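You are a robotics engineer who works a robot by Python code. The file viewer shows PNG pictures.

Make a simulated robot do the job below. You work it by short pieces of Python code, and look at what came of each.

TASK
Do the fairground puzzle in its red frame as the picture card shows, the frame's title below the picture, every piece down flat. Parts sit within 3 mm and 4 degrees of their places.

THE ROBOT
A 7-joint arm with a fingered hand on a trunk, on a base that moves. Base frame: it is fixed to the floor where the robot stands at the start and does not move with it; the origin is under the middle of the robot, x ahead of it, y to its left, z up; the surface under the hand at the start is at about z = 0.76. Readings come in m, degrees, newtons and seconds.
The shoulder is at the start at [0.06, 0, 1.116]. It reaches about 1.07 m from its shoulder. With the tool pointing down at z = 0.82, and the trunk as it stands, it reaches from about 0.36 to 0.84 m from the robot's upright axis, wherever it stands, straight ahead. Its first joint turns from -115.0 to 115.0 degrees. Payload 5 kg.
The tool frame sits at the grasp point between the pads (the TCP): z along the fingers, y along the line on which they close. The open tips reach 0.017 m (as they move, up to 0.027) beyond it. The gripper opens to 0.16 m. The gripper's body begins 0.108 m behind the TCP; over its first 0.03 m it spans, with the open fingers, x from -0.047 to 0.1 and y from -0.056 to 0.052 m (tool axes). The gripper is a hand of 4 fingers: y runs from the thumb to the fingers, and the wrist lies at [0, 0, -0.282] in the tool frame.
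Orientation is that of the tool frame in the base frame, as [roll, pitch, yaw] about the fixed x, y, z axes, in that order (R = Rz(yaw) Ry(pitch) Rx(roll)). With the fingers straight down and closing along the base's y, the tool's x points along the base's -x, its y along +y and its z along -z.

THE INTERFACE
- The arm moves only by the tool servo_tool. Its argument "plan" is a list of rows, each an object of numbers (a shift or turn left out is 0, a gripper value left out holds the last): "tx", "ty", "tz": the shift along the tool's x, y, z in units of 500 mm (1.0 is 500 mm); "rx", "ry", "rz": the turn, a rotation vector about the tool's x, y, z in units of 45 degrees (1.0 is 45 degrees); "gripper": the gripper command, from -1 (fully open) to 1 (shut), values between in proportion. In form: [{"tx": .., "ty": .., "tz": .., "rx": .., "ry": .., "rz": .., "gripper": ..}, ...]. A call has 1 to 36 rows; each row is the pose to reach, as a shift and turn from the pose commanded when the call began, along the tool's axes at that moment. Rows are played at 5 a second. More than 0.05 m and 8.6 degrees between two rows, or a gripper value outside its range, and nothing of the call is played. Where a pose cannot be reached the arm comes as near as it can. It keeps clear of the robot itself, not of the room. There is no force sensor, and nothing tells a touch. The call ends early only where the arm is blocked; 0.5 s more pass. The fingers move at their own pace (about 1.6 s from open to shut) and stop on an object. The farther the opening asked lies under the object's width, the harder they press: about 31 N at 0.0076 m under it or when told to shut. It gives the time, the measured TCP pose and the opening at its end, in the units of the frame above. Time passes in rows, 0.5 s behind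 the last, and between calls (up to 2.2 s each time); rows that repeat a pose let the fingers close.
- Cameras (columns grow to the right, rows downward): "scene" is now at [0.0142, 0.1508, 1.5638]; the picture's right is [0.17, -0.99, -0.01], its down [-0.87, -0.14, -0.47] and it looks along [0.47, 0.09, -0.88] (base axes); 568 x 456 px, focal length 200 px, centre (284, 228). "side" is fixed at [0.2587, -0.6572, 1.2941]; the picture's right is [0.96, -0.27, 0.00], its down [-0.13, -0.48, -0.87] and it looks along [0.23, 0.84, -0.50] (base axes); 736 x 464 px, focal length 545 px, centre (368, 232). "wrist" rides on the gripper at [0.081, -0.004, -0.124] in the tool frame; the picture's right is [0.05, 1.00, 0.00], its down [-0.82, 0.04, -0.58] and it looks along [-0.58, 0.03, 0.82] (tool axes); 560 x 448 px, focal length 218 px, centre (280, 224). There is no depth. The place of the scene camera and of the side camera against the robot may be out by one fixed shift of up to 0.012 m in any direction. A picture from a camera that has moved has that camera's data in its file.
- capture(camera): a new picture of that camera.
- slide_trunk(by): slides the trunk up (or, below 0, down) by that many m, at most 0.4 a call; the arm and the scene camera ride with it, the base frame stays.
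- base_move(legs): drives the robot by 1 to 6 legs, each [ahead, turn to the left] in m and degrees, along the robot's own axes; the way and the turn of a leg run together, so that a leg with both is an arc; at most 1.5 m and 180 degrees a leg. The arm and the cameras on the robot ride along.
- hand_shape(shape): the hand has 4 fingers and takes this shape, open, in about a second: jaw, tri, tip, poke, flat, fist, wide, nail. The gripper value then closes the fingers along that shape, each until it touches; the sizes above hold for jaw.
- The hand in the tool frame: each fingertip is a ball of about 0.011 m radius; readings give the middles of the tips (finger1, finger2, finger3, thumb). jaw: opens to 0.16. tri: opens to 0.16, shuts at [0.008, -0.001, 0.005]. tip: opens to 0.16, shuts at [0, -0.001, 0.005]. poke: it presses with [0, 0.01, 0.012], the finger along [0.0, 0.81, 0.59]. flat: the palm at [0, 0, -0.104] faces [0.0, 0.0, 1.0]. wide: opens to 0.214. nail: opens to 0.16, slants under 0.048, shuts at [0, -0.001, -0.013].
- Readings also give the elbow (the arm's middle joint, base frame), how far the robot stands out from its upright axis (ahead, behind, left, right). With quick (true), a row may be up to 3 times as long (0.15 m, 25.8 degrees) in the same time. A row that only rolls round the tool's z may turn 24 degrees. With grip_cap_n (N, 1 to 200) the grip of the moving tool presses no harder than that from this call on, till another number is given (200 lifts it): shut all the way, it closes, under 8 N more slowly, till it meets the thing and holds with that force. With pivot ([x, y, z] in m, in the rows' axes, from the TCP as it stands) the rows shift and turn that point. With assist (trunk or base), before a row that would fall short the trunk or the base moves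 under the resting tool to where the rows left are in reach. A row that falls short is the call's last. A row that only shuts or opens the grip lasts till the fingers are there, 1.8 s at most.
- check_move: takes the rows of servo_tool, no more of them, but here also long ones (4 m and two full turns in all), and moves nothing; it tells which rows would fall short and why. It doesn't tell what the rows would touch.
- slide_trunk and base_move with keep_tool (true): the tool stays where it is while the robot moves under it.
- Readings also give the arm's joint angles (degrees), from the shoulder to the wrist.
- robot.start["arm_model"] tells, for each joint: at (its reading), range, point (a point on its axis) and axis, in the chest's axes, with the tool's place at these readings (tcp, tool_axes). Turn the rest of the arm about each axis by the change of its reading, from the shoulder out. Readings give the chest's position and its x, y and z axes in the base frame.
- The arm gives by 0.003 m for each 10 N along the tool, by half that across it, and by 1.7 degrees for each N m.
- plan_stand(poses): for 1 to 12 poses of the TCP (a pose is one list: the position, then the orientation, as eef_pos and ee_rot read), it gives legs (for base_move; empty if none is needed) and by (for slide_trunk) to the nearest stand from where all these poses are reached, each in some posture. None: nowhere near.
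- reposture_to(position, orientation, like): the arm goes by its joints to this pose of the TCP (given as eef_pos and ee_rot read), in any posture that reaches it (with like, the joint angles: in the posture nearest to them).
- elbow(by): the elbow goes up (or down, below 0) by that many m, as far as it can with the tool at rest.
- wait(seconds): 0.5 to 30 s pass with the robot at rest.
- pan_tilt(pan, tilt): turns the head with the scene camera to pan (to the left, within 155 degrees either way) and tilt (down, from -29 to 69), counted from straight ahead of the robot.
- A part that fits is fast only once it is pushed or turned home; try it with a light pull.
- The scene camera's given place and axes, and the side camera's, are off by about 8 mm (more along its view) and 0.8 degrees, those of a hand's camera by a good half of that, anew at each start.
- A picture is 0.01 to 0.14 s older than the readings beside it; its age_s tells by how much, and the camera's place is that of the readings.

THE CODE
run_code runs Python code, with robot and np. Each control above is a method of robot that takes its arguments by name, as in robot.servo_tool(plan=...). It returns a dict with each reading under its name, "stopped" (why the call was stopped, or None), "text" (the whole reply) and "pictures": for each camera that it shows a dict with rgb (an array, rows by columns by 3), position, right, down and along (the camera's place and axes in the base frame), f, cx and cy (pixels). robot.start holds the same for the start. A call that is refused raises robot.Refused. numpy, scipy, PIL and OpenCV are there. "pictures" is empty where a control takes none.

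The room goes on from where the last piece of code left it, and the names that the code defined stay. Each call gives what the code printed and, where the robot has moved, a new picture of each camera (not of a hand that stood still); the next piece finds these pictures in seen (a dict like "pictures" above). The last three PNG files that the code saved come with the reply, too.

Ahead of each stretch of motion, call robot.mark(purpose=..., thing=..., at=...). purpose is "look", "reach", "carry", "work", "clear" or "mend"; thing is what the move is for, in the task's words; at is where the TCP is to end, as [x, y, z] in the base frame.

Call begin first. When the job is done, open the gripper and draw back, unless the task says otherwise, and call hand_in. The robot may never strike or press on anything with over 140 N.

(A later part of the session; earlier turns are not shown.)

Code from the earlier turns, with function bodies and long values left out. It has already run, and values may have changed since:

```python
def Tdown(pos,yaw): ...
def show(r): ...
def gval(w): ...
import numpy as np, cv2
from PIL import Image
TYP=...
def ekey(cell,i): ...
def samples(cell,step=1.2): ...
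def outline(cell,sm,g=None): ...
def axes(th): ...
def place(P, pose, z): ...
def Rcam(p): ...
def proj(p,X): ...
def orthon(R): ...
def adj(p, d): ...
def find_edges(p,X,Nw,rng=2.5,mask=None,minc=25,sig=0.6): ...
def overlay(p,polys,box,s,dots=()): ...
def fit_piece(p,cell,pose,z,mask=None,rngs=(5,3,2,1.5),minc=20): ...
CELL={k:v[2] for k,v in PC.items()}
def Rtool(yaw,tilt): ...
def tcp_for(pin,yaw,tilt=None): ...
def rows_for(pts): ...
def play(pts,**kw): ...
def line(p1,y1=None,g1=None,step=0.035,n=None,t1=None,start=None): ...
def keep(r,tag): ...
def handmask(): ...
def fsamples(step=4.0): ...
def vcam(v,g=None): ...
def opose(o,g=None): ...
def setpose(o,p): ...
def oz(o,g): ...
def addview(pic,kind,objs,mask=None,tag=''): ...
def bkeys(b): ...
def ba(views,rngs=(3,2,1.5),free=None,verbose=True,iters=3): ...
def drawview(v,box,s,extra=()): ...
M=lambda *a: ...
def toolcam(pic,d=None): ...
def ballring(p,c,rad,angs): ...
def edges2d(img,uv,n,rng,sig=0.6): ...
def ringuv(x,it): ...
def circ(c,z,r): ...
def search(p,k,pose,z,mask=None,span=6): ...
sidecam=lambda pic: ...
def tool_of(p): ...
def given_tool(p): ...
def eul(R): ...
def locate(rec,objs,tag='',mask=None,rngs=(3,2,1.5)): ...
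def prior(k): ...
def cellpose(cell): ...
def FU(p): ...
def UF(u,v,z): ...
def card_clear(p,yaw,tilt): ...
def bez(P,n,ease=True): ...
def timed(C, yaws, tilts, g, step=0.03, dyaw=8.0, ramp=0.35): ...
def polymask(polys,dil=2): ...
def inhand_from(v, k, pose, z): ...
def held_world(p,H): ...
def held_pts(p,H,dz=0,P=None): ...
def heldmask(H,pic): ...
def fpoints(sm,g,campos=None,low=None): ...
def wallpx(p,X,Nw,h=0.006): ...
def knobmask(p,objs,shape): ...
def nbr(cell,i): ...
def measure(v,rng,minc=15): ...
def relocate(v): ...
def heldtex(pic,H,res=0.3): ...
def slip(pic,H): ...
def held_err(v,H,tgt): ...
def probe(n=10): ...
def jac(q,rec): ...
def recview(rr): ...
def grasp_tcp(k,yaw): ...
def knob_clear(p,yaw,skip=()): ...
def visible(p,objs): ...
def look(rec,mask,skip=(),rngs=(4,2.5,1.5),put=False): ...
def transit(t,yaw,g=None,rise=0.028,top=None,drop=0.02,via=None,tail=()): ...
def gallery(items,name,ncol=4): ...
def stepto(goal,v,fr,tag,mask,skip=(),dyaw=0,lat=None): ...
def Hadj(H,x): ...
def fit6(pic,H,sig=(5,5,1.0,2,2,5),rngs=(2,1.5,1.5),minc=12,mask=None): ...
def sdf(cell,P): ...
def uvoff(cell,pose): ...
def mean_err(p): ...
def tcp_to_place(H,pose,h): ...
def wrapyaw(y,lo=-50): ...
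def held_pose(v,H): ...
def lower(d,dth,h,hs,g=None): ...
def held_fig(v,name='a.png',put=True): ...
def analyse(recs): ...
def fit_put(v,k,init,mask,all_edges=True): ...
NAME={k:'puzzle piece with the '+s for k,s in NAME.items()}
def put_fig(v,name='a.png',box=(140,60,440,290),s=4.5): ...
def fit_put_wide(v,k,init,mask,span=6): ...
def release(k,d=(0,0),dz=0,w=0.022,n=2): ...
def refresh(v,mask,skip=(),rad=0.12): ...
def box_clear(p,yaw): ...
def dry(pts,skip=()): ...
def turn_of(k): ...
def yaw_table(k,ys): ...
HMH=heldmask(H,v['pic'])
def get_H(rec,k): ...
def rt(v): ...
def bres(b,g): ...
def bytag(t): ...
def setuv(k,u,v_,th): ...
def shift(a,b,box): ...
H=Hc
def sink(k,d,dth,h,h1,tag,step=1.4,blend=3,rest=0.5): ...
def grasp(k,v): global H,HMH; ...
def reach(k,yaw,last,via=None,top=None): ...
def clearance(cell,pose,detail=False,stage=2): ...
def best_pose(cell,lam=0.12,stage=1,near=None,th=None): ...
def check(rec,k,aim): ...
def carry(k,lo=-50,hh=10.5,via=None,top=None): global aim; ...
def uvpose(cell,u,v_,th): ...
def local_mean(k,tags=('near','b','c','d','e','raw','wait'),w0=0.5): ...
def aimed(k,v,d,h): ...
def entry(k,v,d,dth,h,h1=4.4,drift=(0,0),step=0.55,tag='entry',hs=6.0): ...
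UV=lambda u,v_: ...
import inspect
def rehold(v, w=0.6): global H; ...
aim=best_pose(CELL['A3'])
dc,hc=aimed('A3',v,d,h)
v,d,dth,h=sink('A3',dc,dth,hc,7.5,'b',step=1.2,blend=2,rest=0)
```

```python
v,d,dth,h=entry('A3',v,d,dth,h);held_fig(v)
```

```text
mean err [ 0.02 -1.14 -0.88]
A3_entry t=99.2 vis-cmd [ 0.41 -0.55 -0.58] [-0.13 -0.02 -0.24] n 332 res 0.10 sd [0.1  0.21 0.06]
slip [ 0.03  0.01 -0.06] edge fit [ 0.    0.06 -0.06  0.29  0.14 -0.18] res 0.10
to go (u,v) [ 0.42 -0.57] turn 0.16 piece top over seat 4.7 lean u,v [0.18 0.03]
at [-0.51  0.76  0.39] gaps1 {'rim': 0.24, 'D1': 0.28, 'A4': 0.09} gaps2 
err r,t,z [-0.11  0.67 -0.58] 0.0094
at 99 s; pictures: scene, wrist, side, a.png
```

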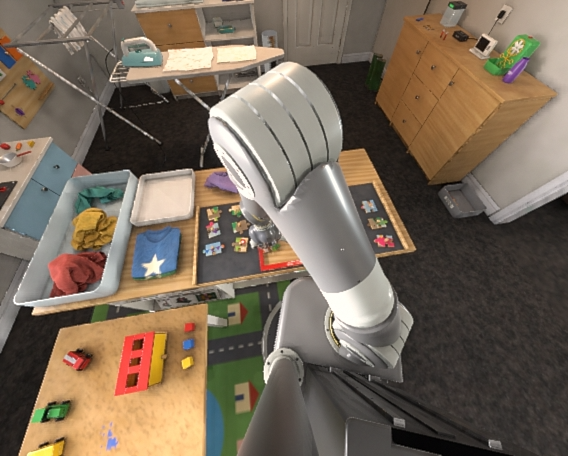

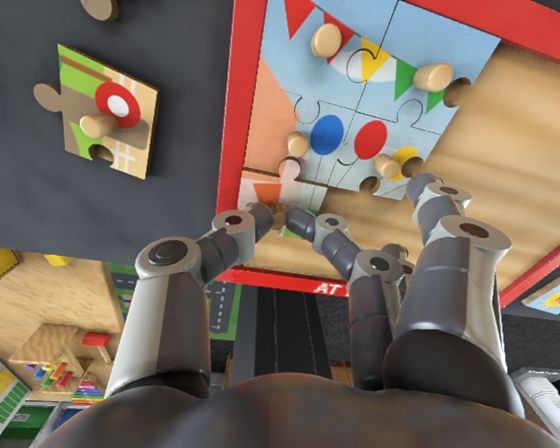

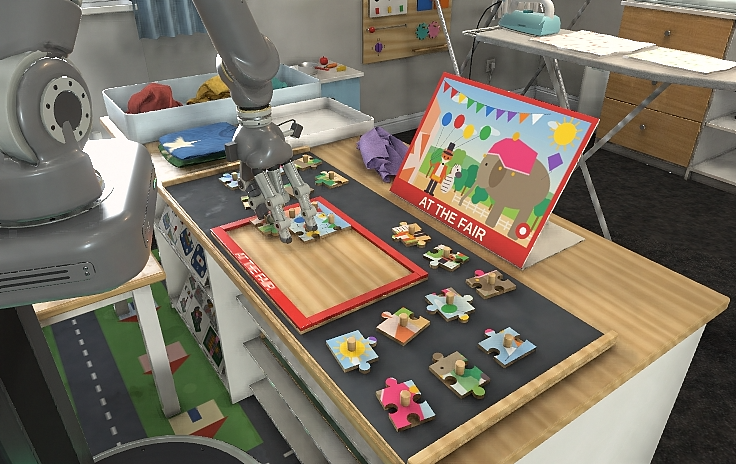

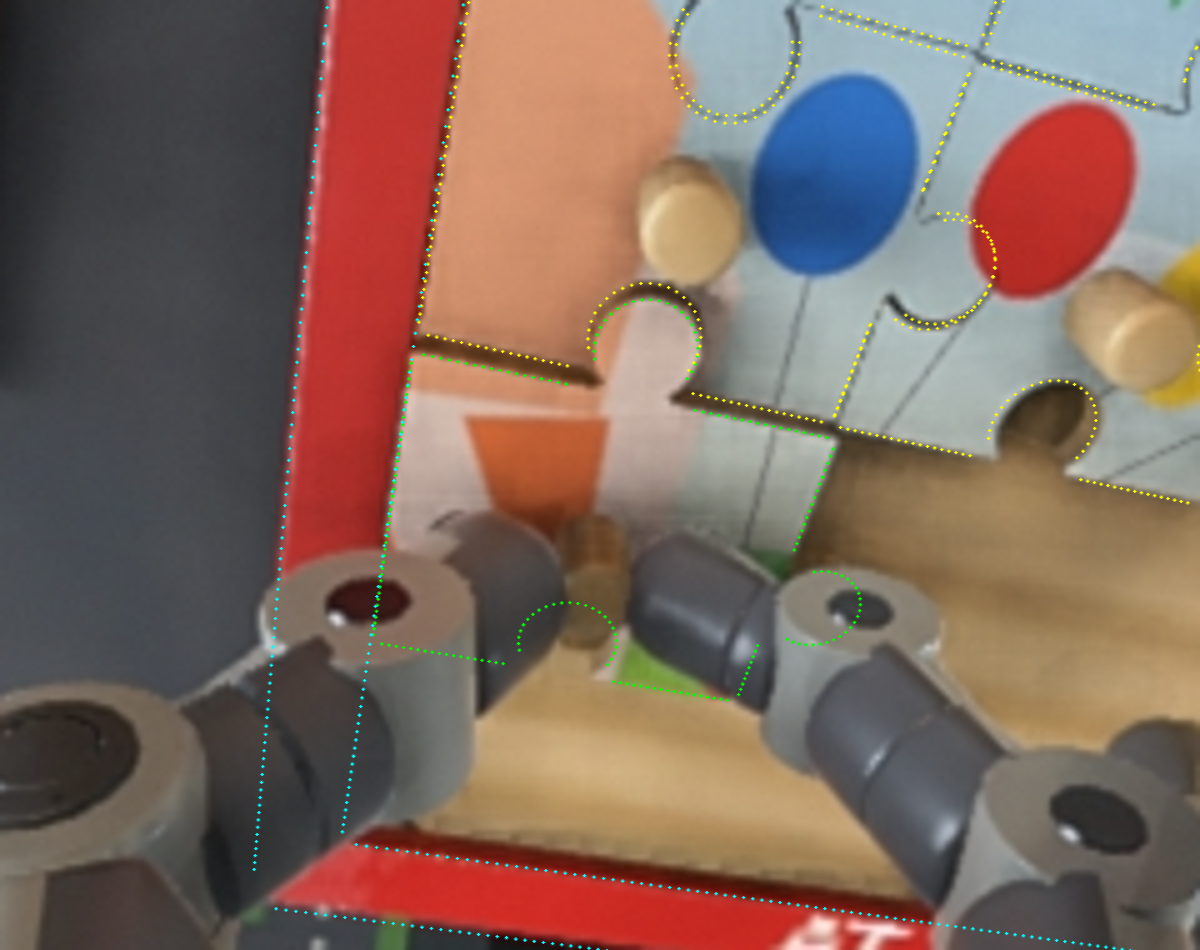

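```python
v=release('A3',UV(0.3,-0.3),-3.0,n=3);put_fig(v)
```

```text
A3_open t=101.3 vis-cmd [ 0.57  0.16 -1.59] [-0.12  0.05 -0.22] n 303 res 0.10 sd [0.1  0.21 0.06]
laid A3 [-0.57  1.98  0.04] sd [0.07 0.07 0.15] 121 held said [-0.83  0.82  0.4 ]
   A8 (0, 0) [-0.62  0.85  0.5 ] was [-0.59  0.73  0.35] sd [0.06 0.05 0.13] 187 
   D1 (1, 0) [-0.37  1.44 -0.03] was [-0.46  0.69 -0.44] sd [0.05 0.05 0.11] 280 
   A4 (1, 1) [-0.74  0.59  0.59] was [-1.35  0.1  -0.24] sd [0.03 0.03 0.07] 298
at 101 s; pictures: scene, wrist, side, a.png
```

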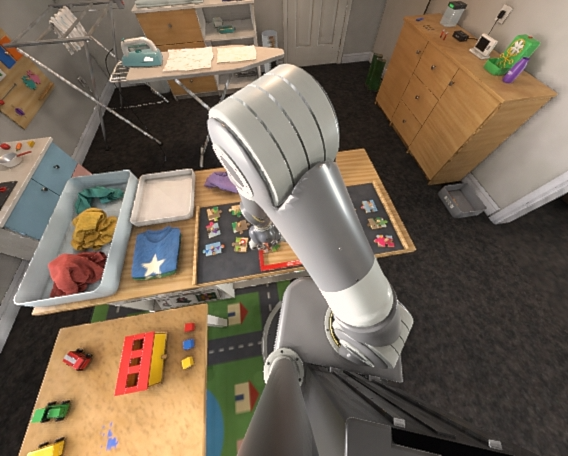

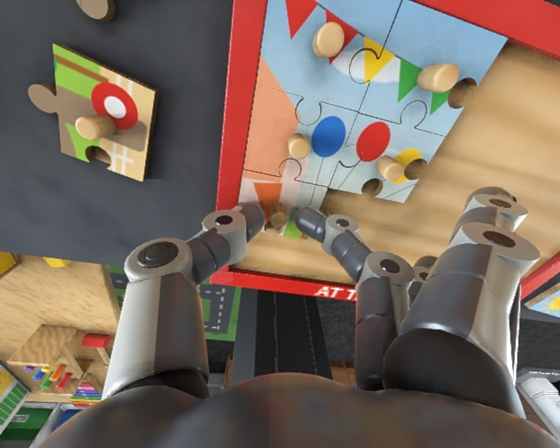

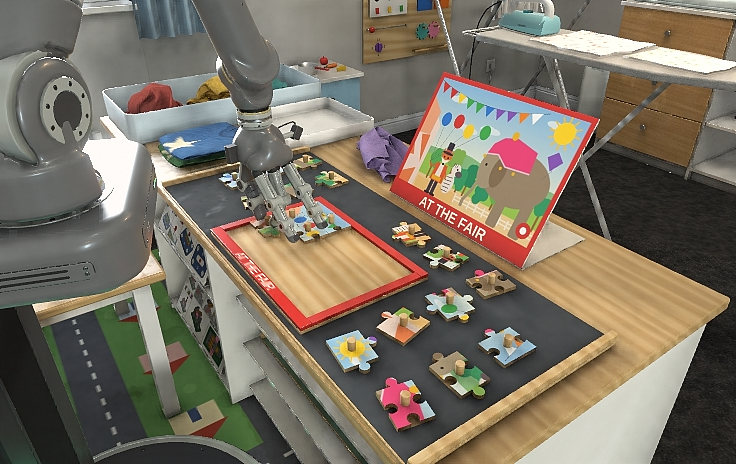

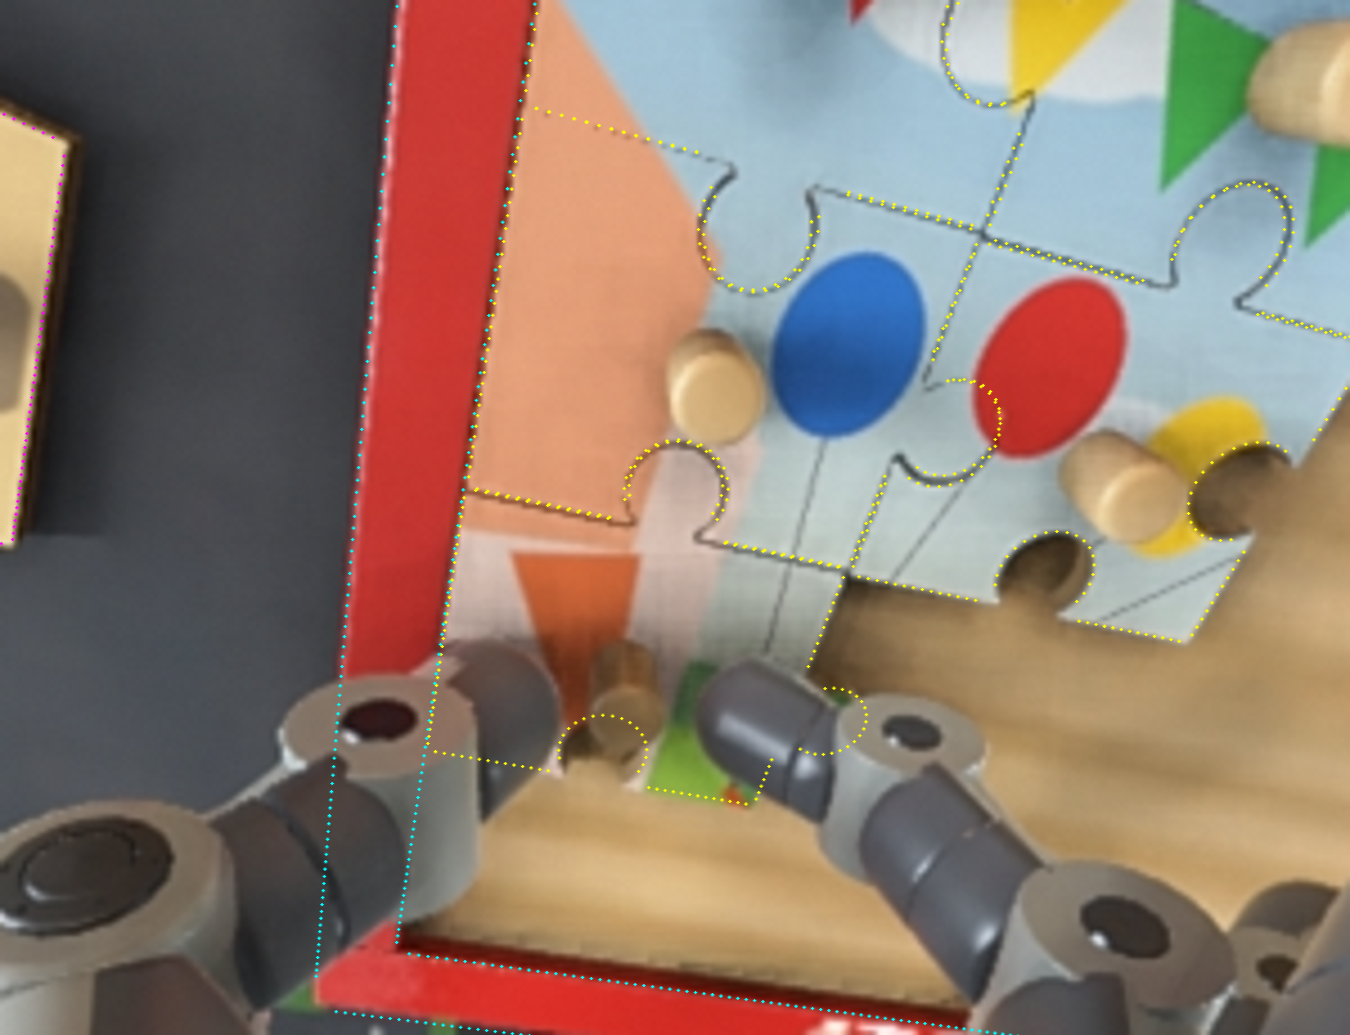

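```python
best_pose((2,1));best_pose((3,0))
yaw_table('C7',[19.6,45,80,109.6,135,160,199.6])
print(NAME['C7'],TYP[(3,0)],TYP[(2,1)])
```

```text
aim stage 2 [-0.3   0.85 -0.55] {'D1': 1.59, 'A4': -0.07, 'A3': -0.1}
aim stage 1 [-0.39  0.86 -0.54] {'D1': 1.51, 'A4': -0.08, 'A3': -0.07}
aim stage 2 [-0.06  1.06  0.71] {'rim': 0.55, 'A3': 0.39}
aim stage 1 [0.31 1.06 0.68] {'rim': 0.94, 'A3': 1.39}
C7 pick 20: knobs 18 rails 52 card 204 []
C7 pick 45: knobs 7 rails 51 card 204 ['place -58: knobs 11 card 288']
C7 pick 80: knobs 11 rails 86 card 146 ['place -23: knobs 20 card 300']
C7 pick 110: knobs 16 rails 86 card 140 ['place 6: knobs 30 card 283']
C7 pick 135: knobs 6 rails 90 card 139 ['place 32: knobs 32 card 285']
C7 pick 160: knobs 43 rails 103 card 161 ['place 57: knobs 4 card 250']
C7 pick 200: knobs 61 rails 101 card 228 ['place 96: knobs -4 card 223']
puzzle piece with the tent's foot (0, -1, 1, 0) (-1, -1, 1, -1)
at 101 s; pictures: none, as the robot has not moved
```

```python
v=reach('C7',109.6,'A3')
```

```text
18 rows; every row is in reach ; card 0.148 rails 0.088 knobs 0.0174 A4
C7_hover t=105.3 vis-cmd [ 1.13 -0.08 -0.91] [ 0.33 -0.24  0.05] n 1004 res 0.13 sd [0.12 0.08 0.04]
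piece found [ 0.01 -0.23 -0.01] (np.float64(0.1083356512142473), 103)
at 105 s; pictures: scene, wrist, side
```

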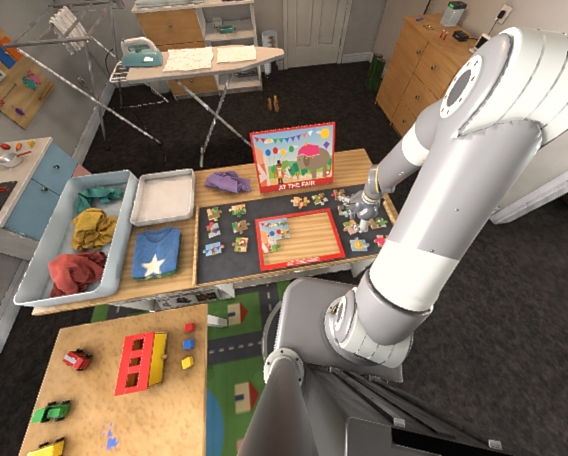

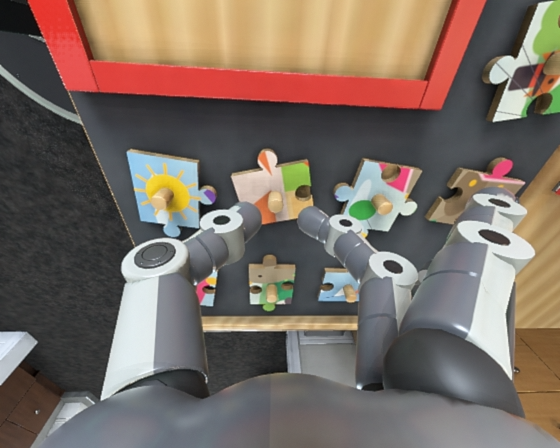

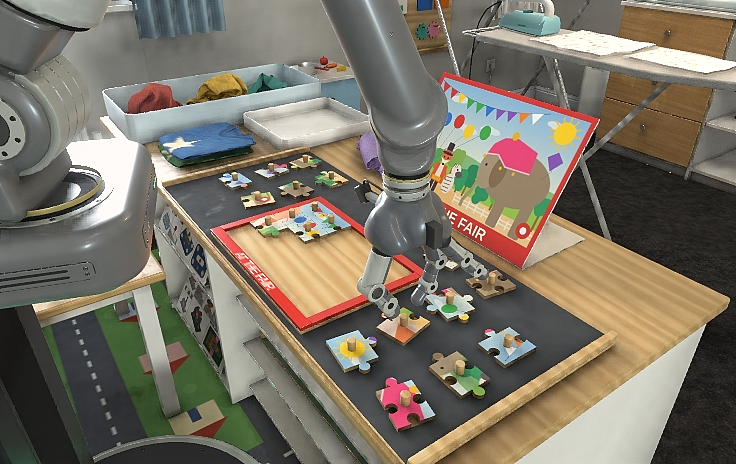

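```python
v=grasp('C7',v);held_fig(v,put=False)
```

```text
width 0.0096 [0.0, 0.0132, 0.0063] [-0.0002, -0.0178, 0.0038]
C7_shut t=107.8 vis-cmd [ 1.14 -0.7  -0.96] [ 0.33 -0.23 -0.04] n 747 res 0.15 sd [0.11 0.08 0.04]
in hand [ 0.31 -2.59 21.24] adj [-0.   -0.04 -0.03  0.17  0.46 -0.09] sd [0.06 0.09 0.16 0.24 0.29 0.14] res 0.079 n 156 moved [-0.36 -0.26  0.75]
at 108 s; pictures: scene, wrist, side, a.png
```

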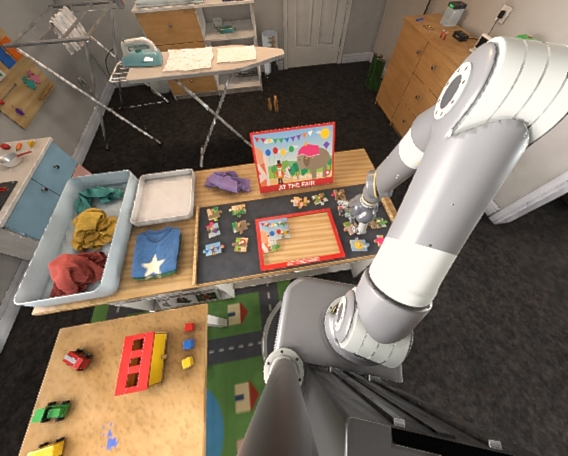

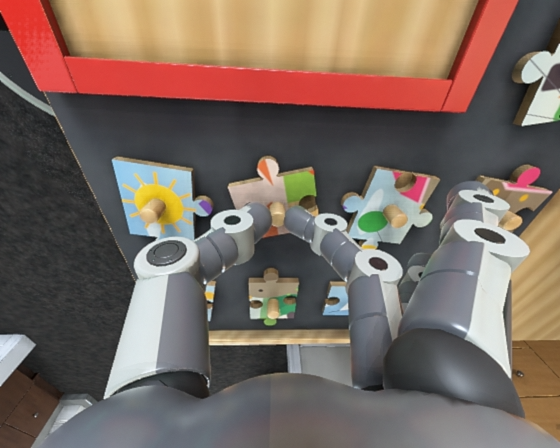

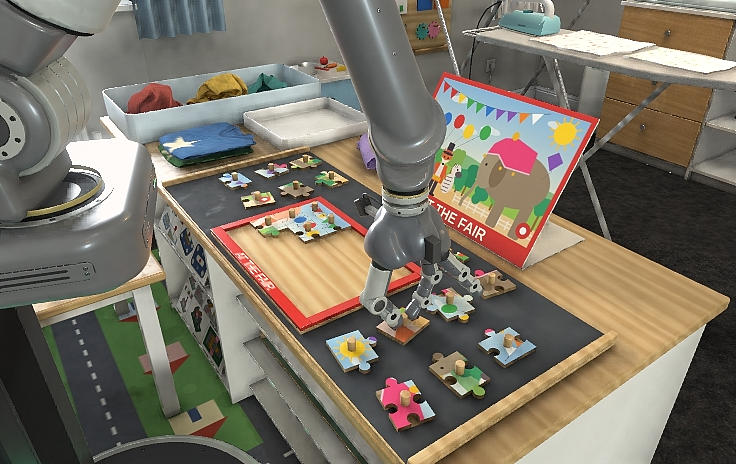

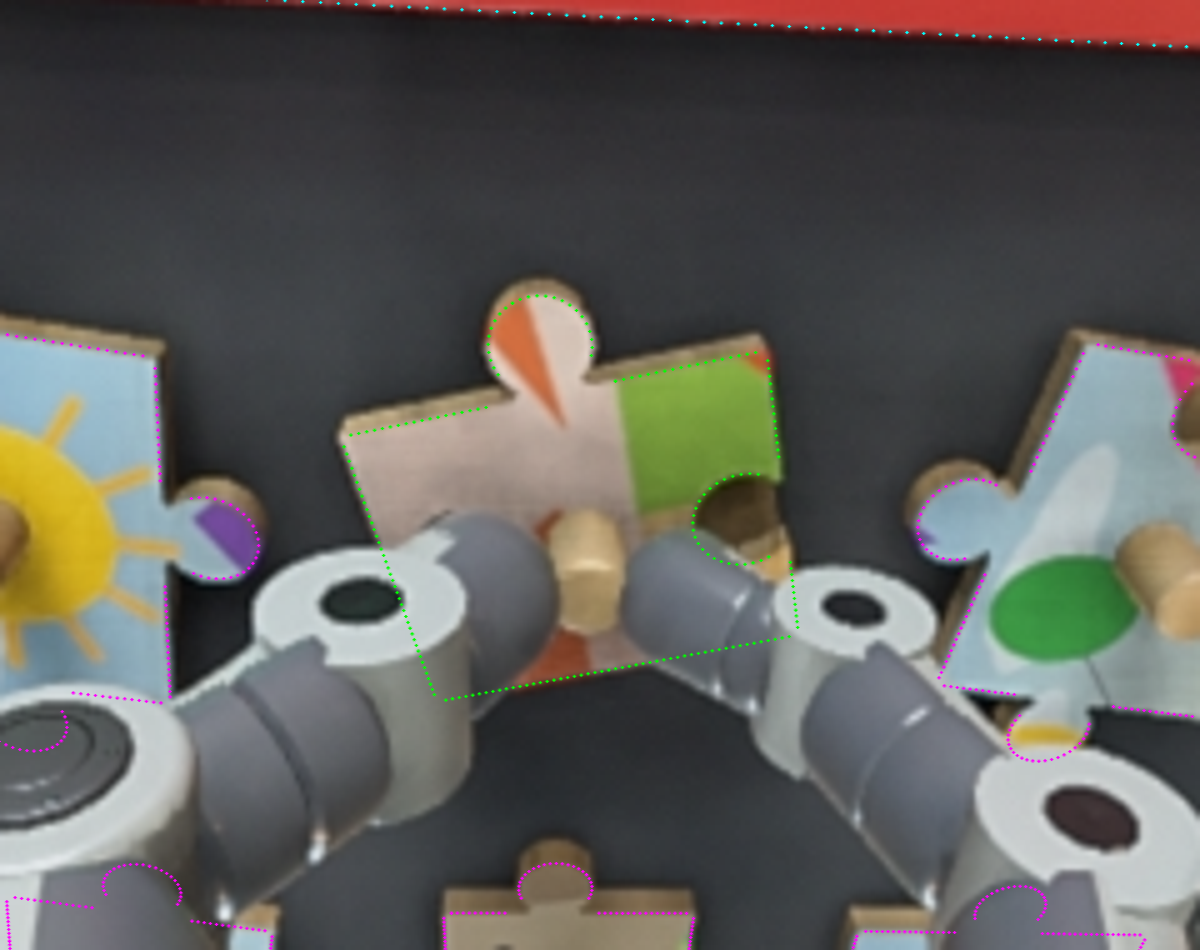

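```python
v,d,dth,h=carry('C7');held_fig(v)
```

```text
aim stage 2 [-0.06  1.06  0.71] {'rim': 0.55, 'A3': 0.39}
aim stage 1 [0.31 1.06 0.68] {'rim': 0.94, 'A3': 1.39}
yaw 6.4 clear at seat (np.float64(0.028954084428272284), 'A3')
22 rows; every row is in reach ; card 0.143 rails 0.022 knobs 0.0174 B7
C7_near t=112.5 vis-cmd [ 0.59 -0.67  0.1 ] [ 0.27 -0.14  0.33] n 255 res 0.07 sd [0.14 0.21 0.22]
slip [0.2  0.1  0.68] edge fit [-0.01  0.06 -0.11 -0.    1.71 -0.05] res 0.08
to go (u,v) [ 0.11 -0.64] turn -0.33 piece top over seat 11.34 lean u,v [-1.04  0.25]
at [0.21 1.69 1.01] gaps1 {'rim': 0.68, 'A3': 0.58} gaps2 {'rim': 0.68, 'A3': 0.57}
err r,t,z [-0.13  0.88  0.1 ] [-70.6, 27.6, -19.4, 137.1, 15.8, 22.7, 110.2]
   D1 (1, 0) [-0.31  1.22 -0.16] was [-0.37  1.44 -0.03] sd [0.04 0.04 0.09] 222 
   A3 (2, 0) [-0.45  0.86  0.04] was [-0.57  1.98  0.04] sd [0.04 0.04 0.07] 224
at 112 s; pictures: scene, wrist, side, a.png
```

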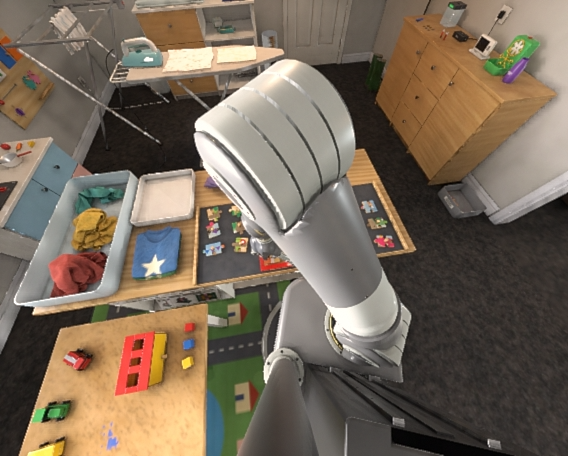

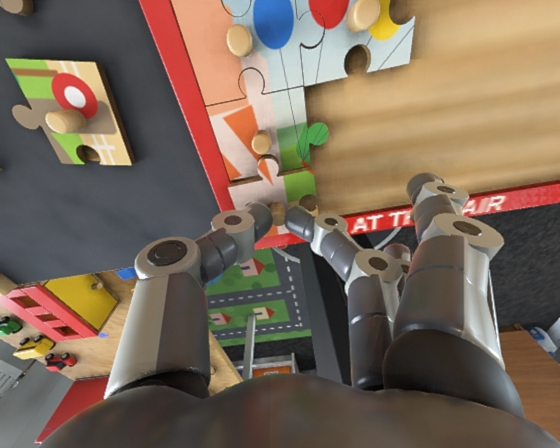

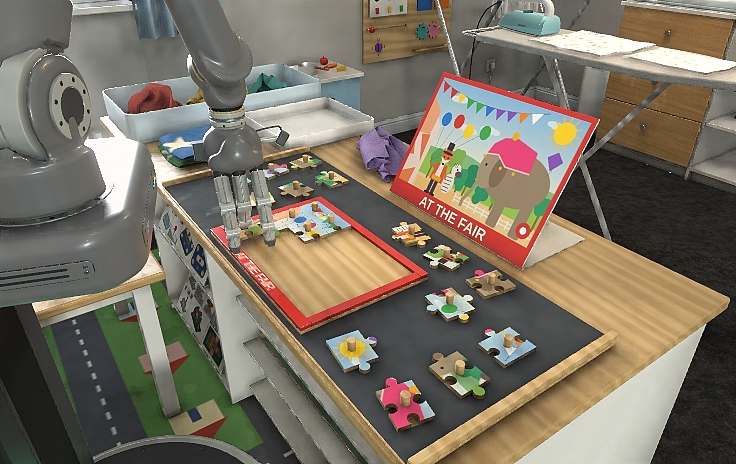

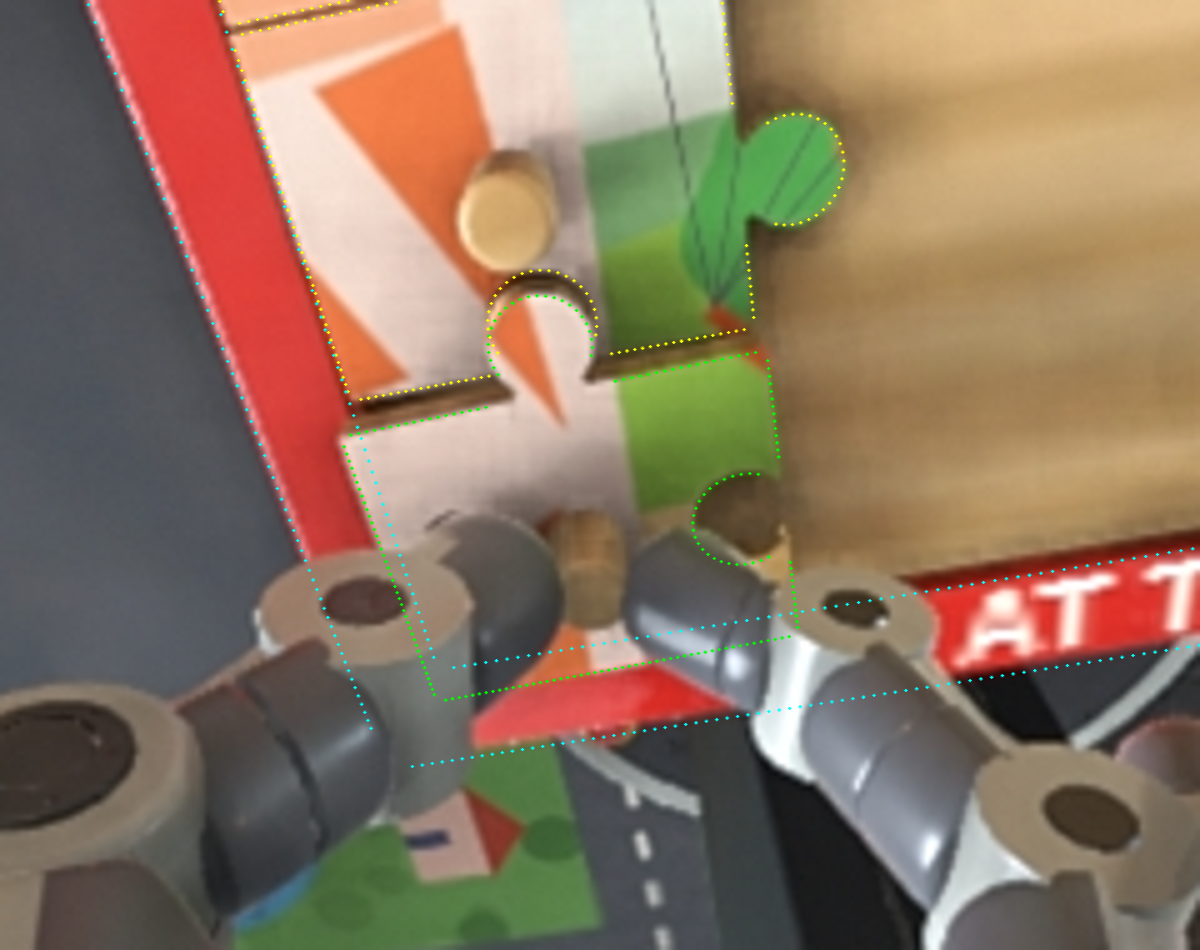

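```python
a=H['pic']['rgb'];b=v['pic']['rgb']
def big(x): return cv2.resize(x[145:255,215:335],None,fx=7,fy=7,interpolation=cv2.INTER_CUBIC)
A,B=big(a),big(b)
x,sdv,mr,n=fit6(v['pic'],H,sig=(5,5,0.7,3,3,5));print(x.round(2),sdv.round(2),mr,n)
H2=Hadj(H,x)
for im,HH,pic in((A,H,H['pic']),(B,H2,v['pic'])):
    for q in proj(pic,held_pts(pic,HH))[::2]:
        cv2.circle(im,(int(((q[0]-215+0.5)*7-0.5)*16),int(((q[1]-145+0.5)*7-0.5)*16)),16,(0,255,0),-1,cv2.LINE_AA,4)
Image.fromarray(np.hstack([A,B])).save('a.png')
r=v['rec'];print({k:r[k] for k in r if k in('width','fingertips','tips')})
```

```text
[-0.01  0.06 -0.11 -0.    1.71 -0.05] [0.07 0.12 0.22 0.26 0.36 0.15] 0.07564406768222418 155
{'width': 0.0089, 'fingertips': [[0.0297, 0.095, 0.0055], [0.0, 0.0132, 0.0063], [-0.0302, 0.0973, 0.0036], [-0.0002, -0.0178, 0.0038]]}
at 112 s; pictures: a.png
```

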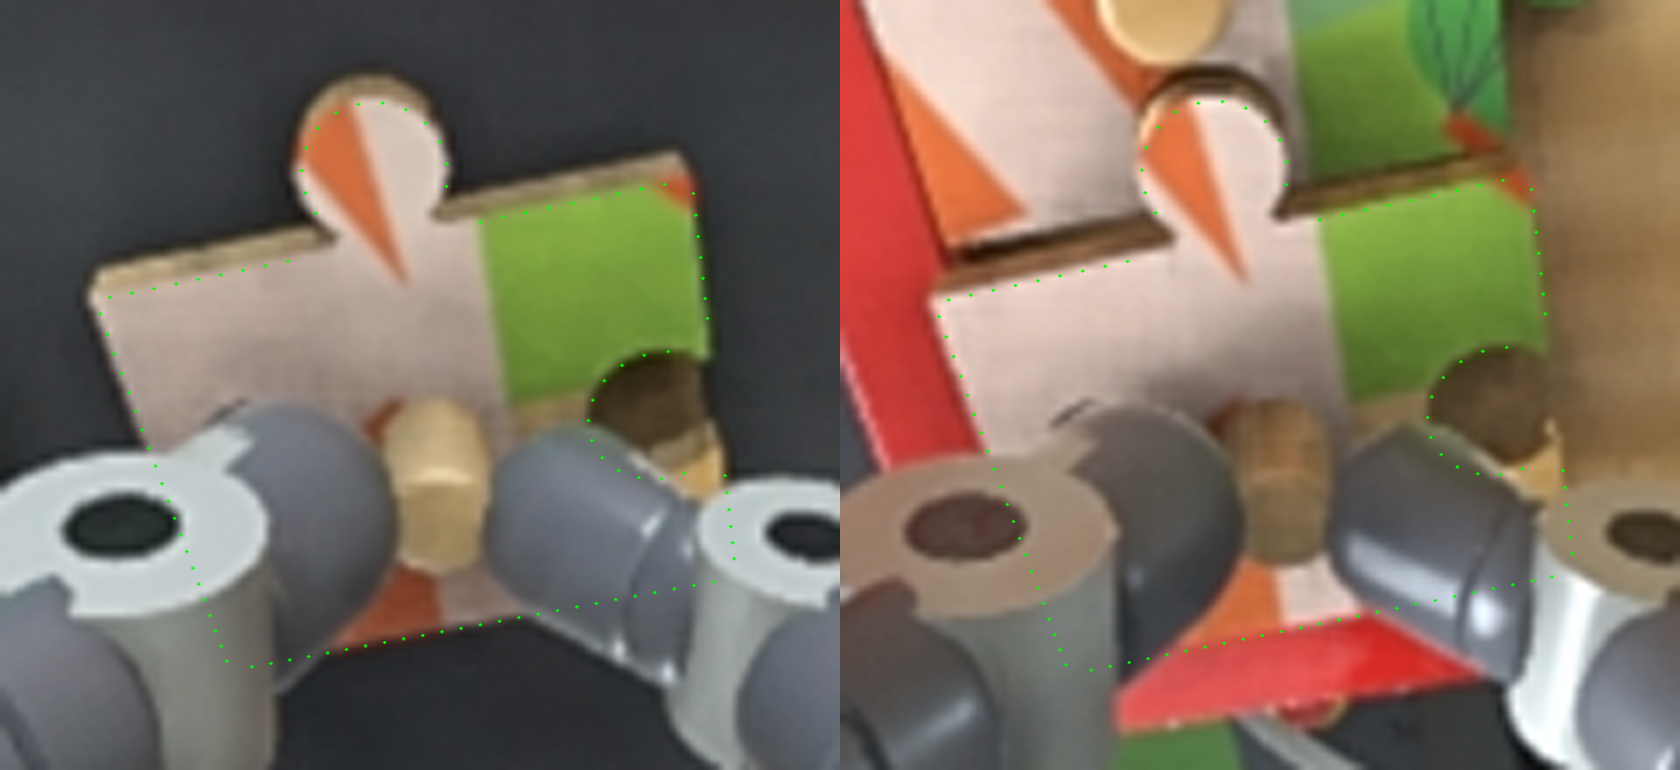

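```python
H=H2;H['pic']=v['pic']
aim=best_pose((3,0),stage=2,th=cellpose((3,0))[2]+0.15)
aim[:2]+=UV(0.15,0.0);print(uvoff((3,0),aim),clearance((3,0),aim,True))
d,dth,h=held_err(v,H,aim)
dc,hc=aimed('C7',v,d,h); v,d,dth,h=sink('C7',dc,dth,hc,8.0,'b',step=1.2,blend=2,rest=0);refresh(v,HMH)
```

```text
aim stage 2 [-0.15  0.49  0.15] {'rim': 0.71, 'A3': 0.51}
[-0.    0.49  0.15] {'rim': 0.86, 'A3': 0.37}
to go (u,v) [-0.19 -1.27] turn -0.81 piece top over seat 11.23 lean u,v [-2.75  0.24]
mean err [ 0.45 -0.72 -0.11]
C7_b t=113.1 vis-cmd [-0.85 -1.07 -0.44] [-0.05 -0.33  0.28] n 240 res 0.07 sd [0.14 0.21 0.22]
slip [0.01 0.   0.02] edge fit [-0.    0.02  0.03 -0.02 -0.07  0.02] res 0.08
to go (u,v) [-0.04  1.29] turn 0.05 piece top over seat 7.67 lean u,v [-2.39  0.31]
at [ 0.04 -0.8   0.1 ] gaps1 {'rim': 0.22, 'A3': 2.43} gaps2 {'rim': 0.22, 'A3': -0.28}
err r,t,z [-1.36  0.03 -0.44] [-71.2, 28.2, -19.6, 137.1, 16.2, 22.4, 111.3]
   D1 (1, 0) [-0.33  1.1  -0.19] was [-0.31  1.22 -0.16] sd [0.04 0.04 0.09] 205 
   A3 (2, 0) [-0.52  0.79  0.01] was [-0.45  0.86  0.04] sd [0.03 0.04 0.07] 228
at 113 s; pictures: scene, wrist, side
```

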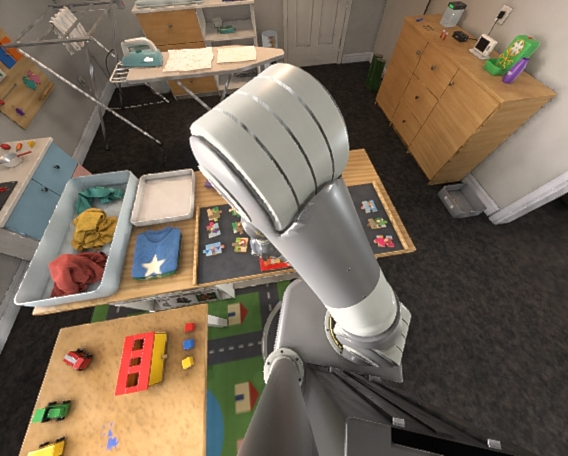

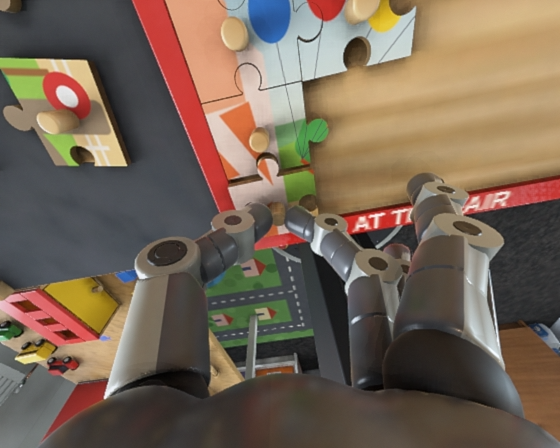

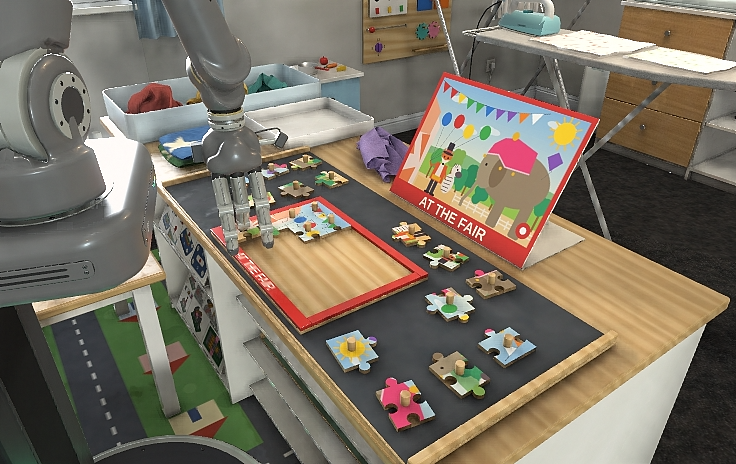

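```python
v,d,dth,h=entry('C7',v,d,dth,h,h1=4.0);held_fig(v)
```

```text
mean err [-0.11 -0.87 -0.24]
C7_entry t=115.1 vis-cmd [ 1.59 -0.87 -2.35] [-0.1  -0.22  0.27] n 220 res 0.07 sd [0.14 0.21 0.22]
slip [-0.01  0.03 -0.01] edge fit [ 0.02 -0.21 -0.33  0.3  -0.28  0.19] res 0.11
to go (u,v) [-0.57 -1.56] turn 0.02 piece top over seat 1.89 lean u,v [-2.39  0.19]
at [0.57 2.05 0.13] gaps1 {'rim': 1.43, 'A3': -0.52} gaps2 {'rim': 1.43, 'A3': -0.77}
err r,t,z [ 0.37  1.78 -2.35] 0.0089
at 115 s; pictures: scene, wrist, side, a.png
```

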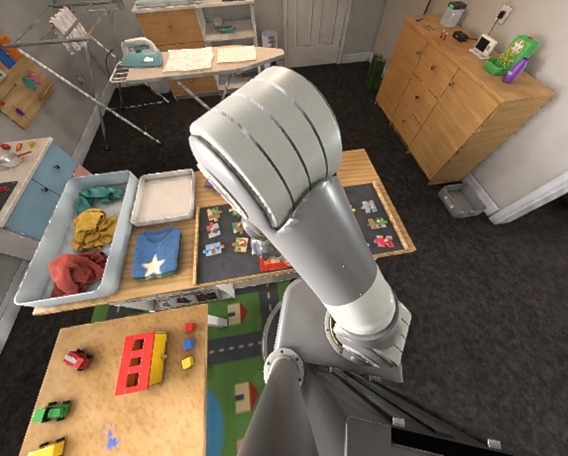

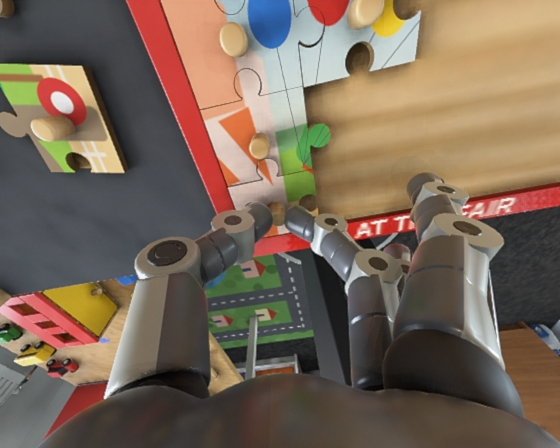

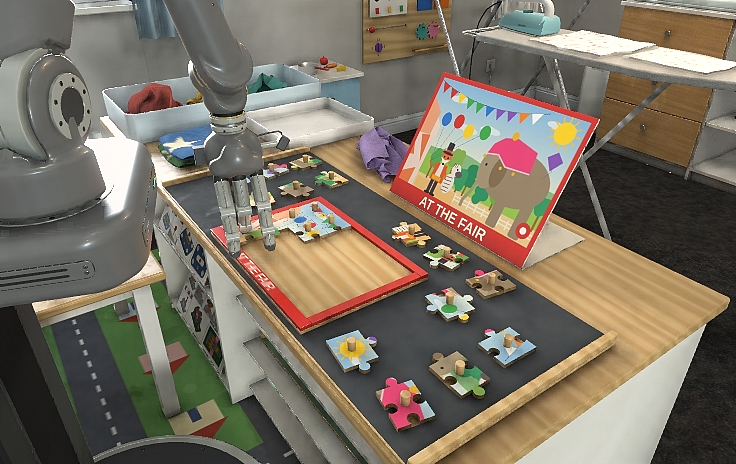

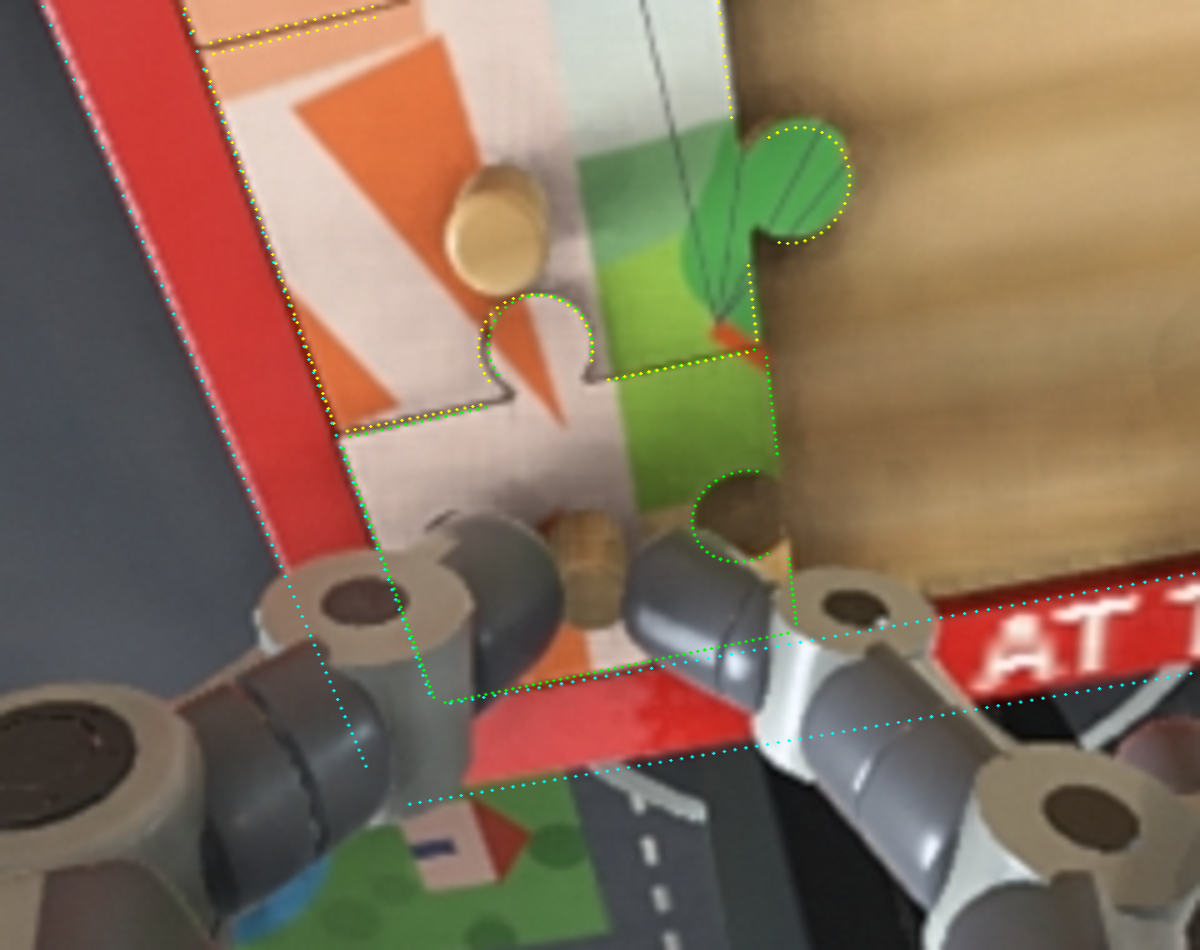

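```python
refresh(v,HMH)
src=inspect.getsource(local_mean).replace("'raw','wait')","'raw','wait','entry','set')");exec(src)
aim=uvpose((3,0),0.1,-0.45,0.1);d,dth,h=held_err(v,H,aim)
dc,hc=aimed('C7',v,d,h);print(dc,hc)
v,d,dth,h=sink('C7',dc,dth,hc,2.0,'set',step=0.6,blend=3,rest=0);refresh(v,HMH);held_fig(v)
```

```text
D1 (1, 0) [-0.32  1.4   0.01] was [-0.33  1.1  -0.19] sd [0.04 0.04 0.09] 222 
   A3 (2, 0) [-0.15  1.25  0.53] was [-0.52  0.79  0.01] sd [0.04 0.04 0.07] 215 
to go (u,v) [-0.47 -2.5 ] turn -0.03 piece top over seat 1.89 lean u,v [-2.39  0.19]
mean err [ 0.42 -0.87 -0.88]
[-1.33355355 -0.39442923] 3.3522581208760593
C7_set t=115.7 vis-cmd [ 1.64 -0.71 -0.83] [-0.11 -0.24  0.34] n 217 res 0.07 sd [0.14 0.21 0.22]
slip [ 0.   -0.01  0.01] edge fit [ 0.   -0.06 -0.18 -0.1  -0.45  0.16] res 0.08
to go (u,v) [-0.27 -1.22] turn -0.07 piece top over seat 2.06 lean u,v [-2.36  0.2 ]
at [0.37 0.77 0.17] gaps1 {'rim': 1.21, 'A3': 1.1} gaps2 {'rim': 1.21, 'A3': 0.42}
err r,t,z [ 0.52  1.71 -0.83] [-70.4, 29.1, -18.8, 136.9, 17.2, 21.5, 110.8]
   D1 (1, 0) [-0.33  1.42 -0.03] was [-0.32  1.4   0.01] sd [0.04 0.04 0.1 ] 209 
   A3 (2, 0) [-0.17  1.29  0.51] was [-0.15  1.25  0.53] sd [0.04 0.03 0.07] 217
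at 116 s; pictures: scene, wrist, side, a.png
```

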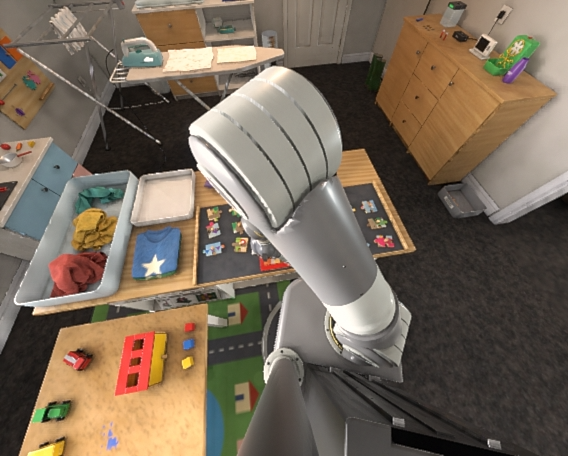

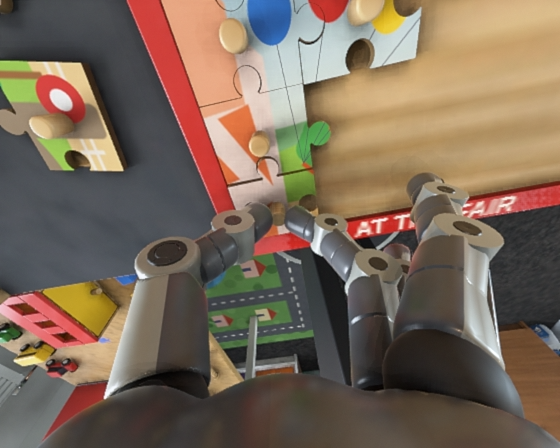

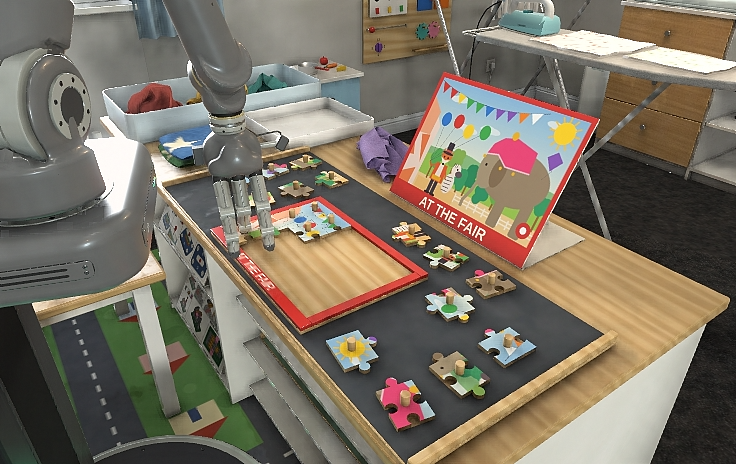

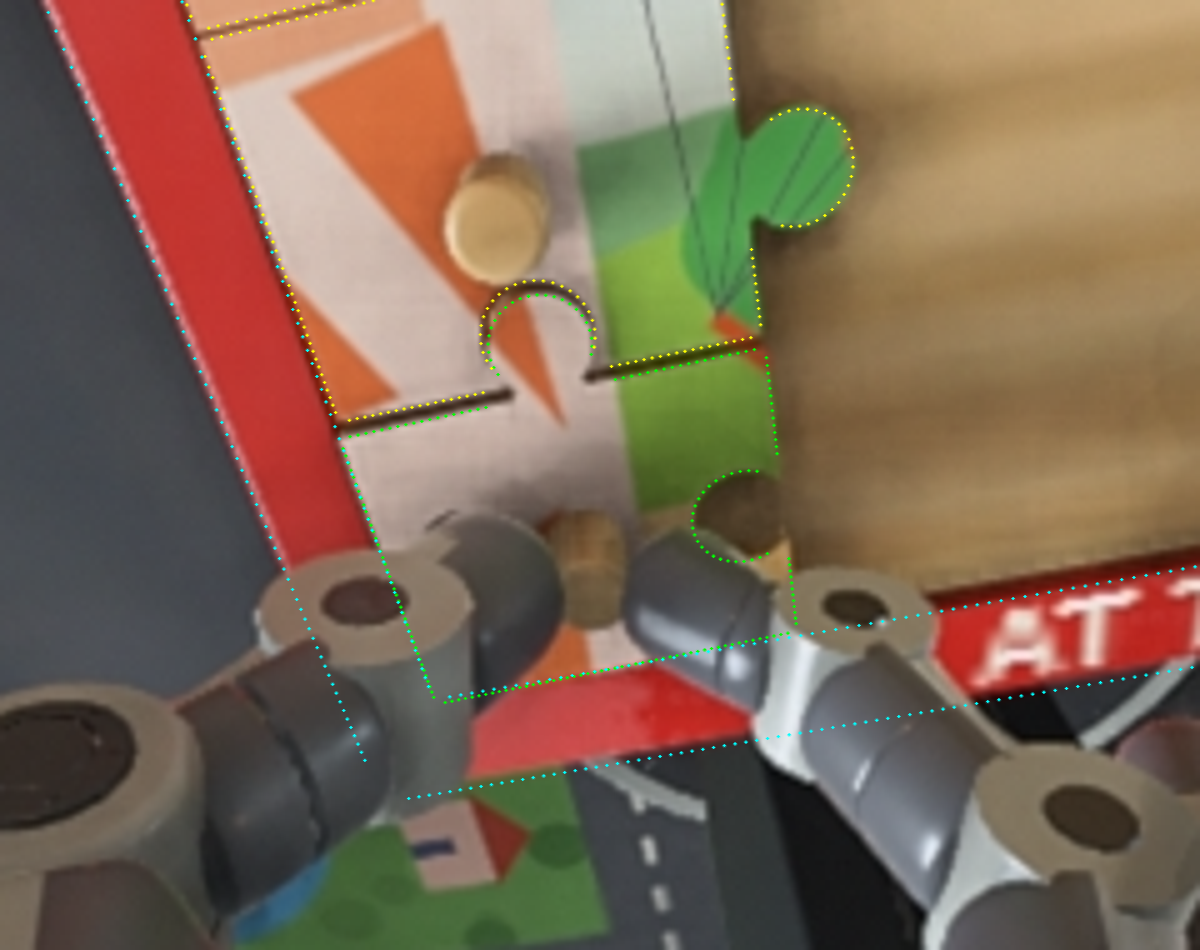

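```python
v=release('C7',UV(-0.25,-1.3),-0.3,n=2);put_fig(v)
```

```text
C7_open t=117.6 vis-cmd [ 1.59 -0.87 -1.71] [-0.05 -0.26  0.27] n 207 res 0.07 sd [0.14 0.21 0.22]
laid C7 [ 0.71 -0.45  0.43] sd [0.06 0.09 0.16] 143 held said [ 0.23 -0.62  0.1 ]
   D1 (1, 0) [-0.31  1.23 -0.02] was [-0.33  1.42 -0.03] sd [0.04 0.04 0.1 ] 196 
   A3 (2, 0) [0.03 1.18 0.79] was [-0.17  1.29  0.51] sd [0.03 0.03 0.06] 300
at 118 s; pictures: scene, wrist, side, a.png
```

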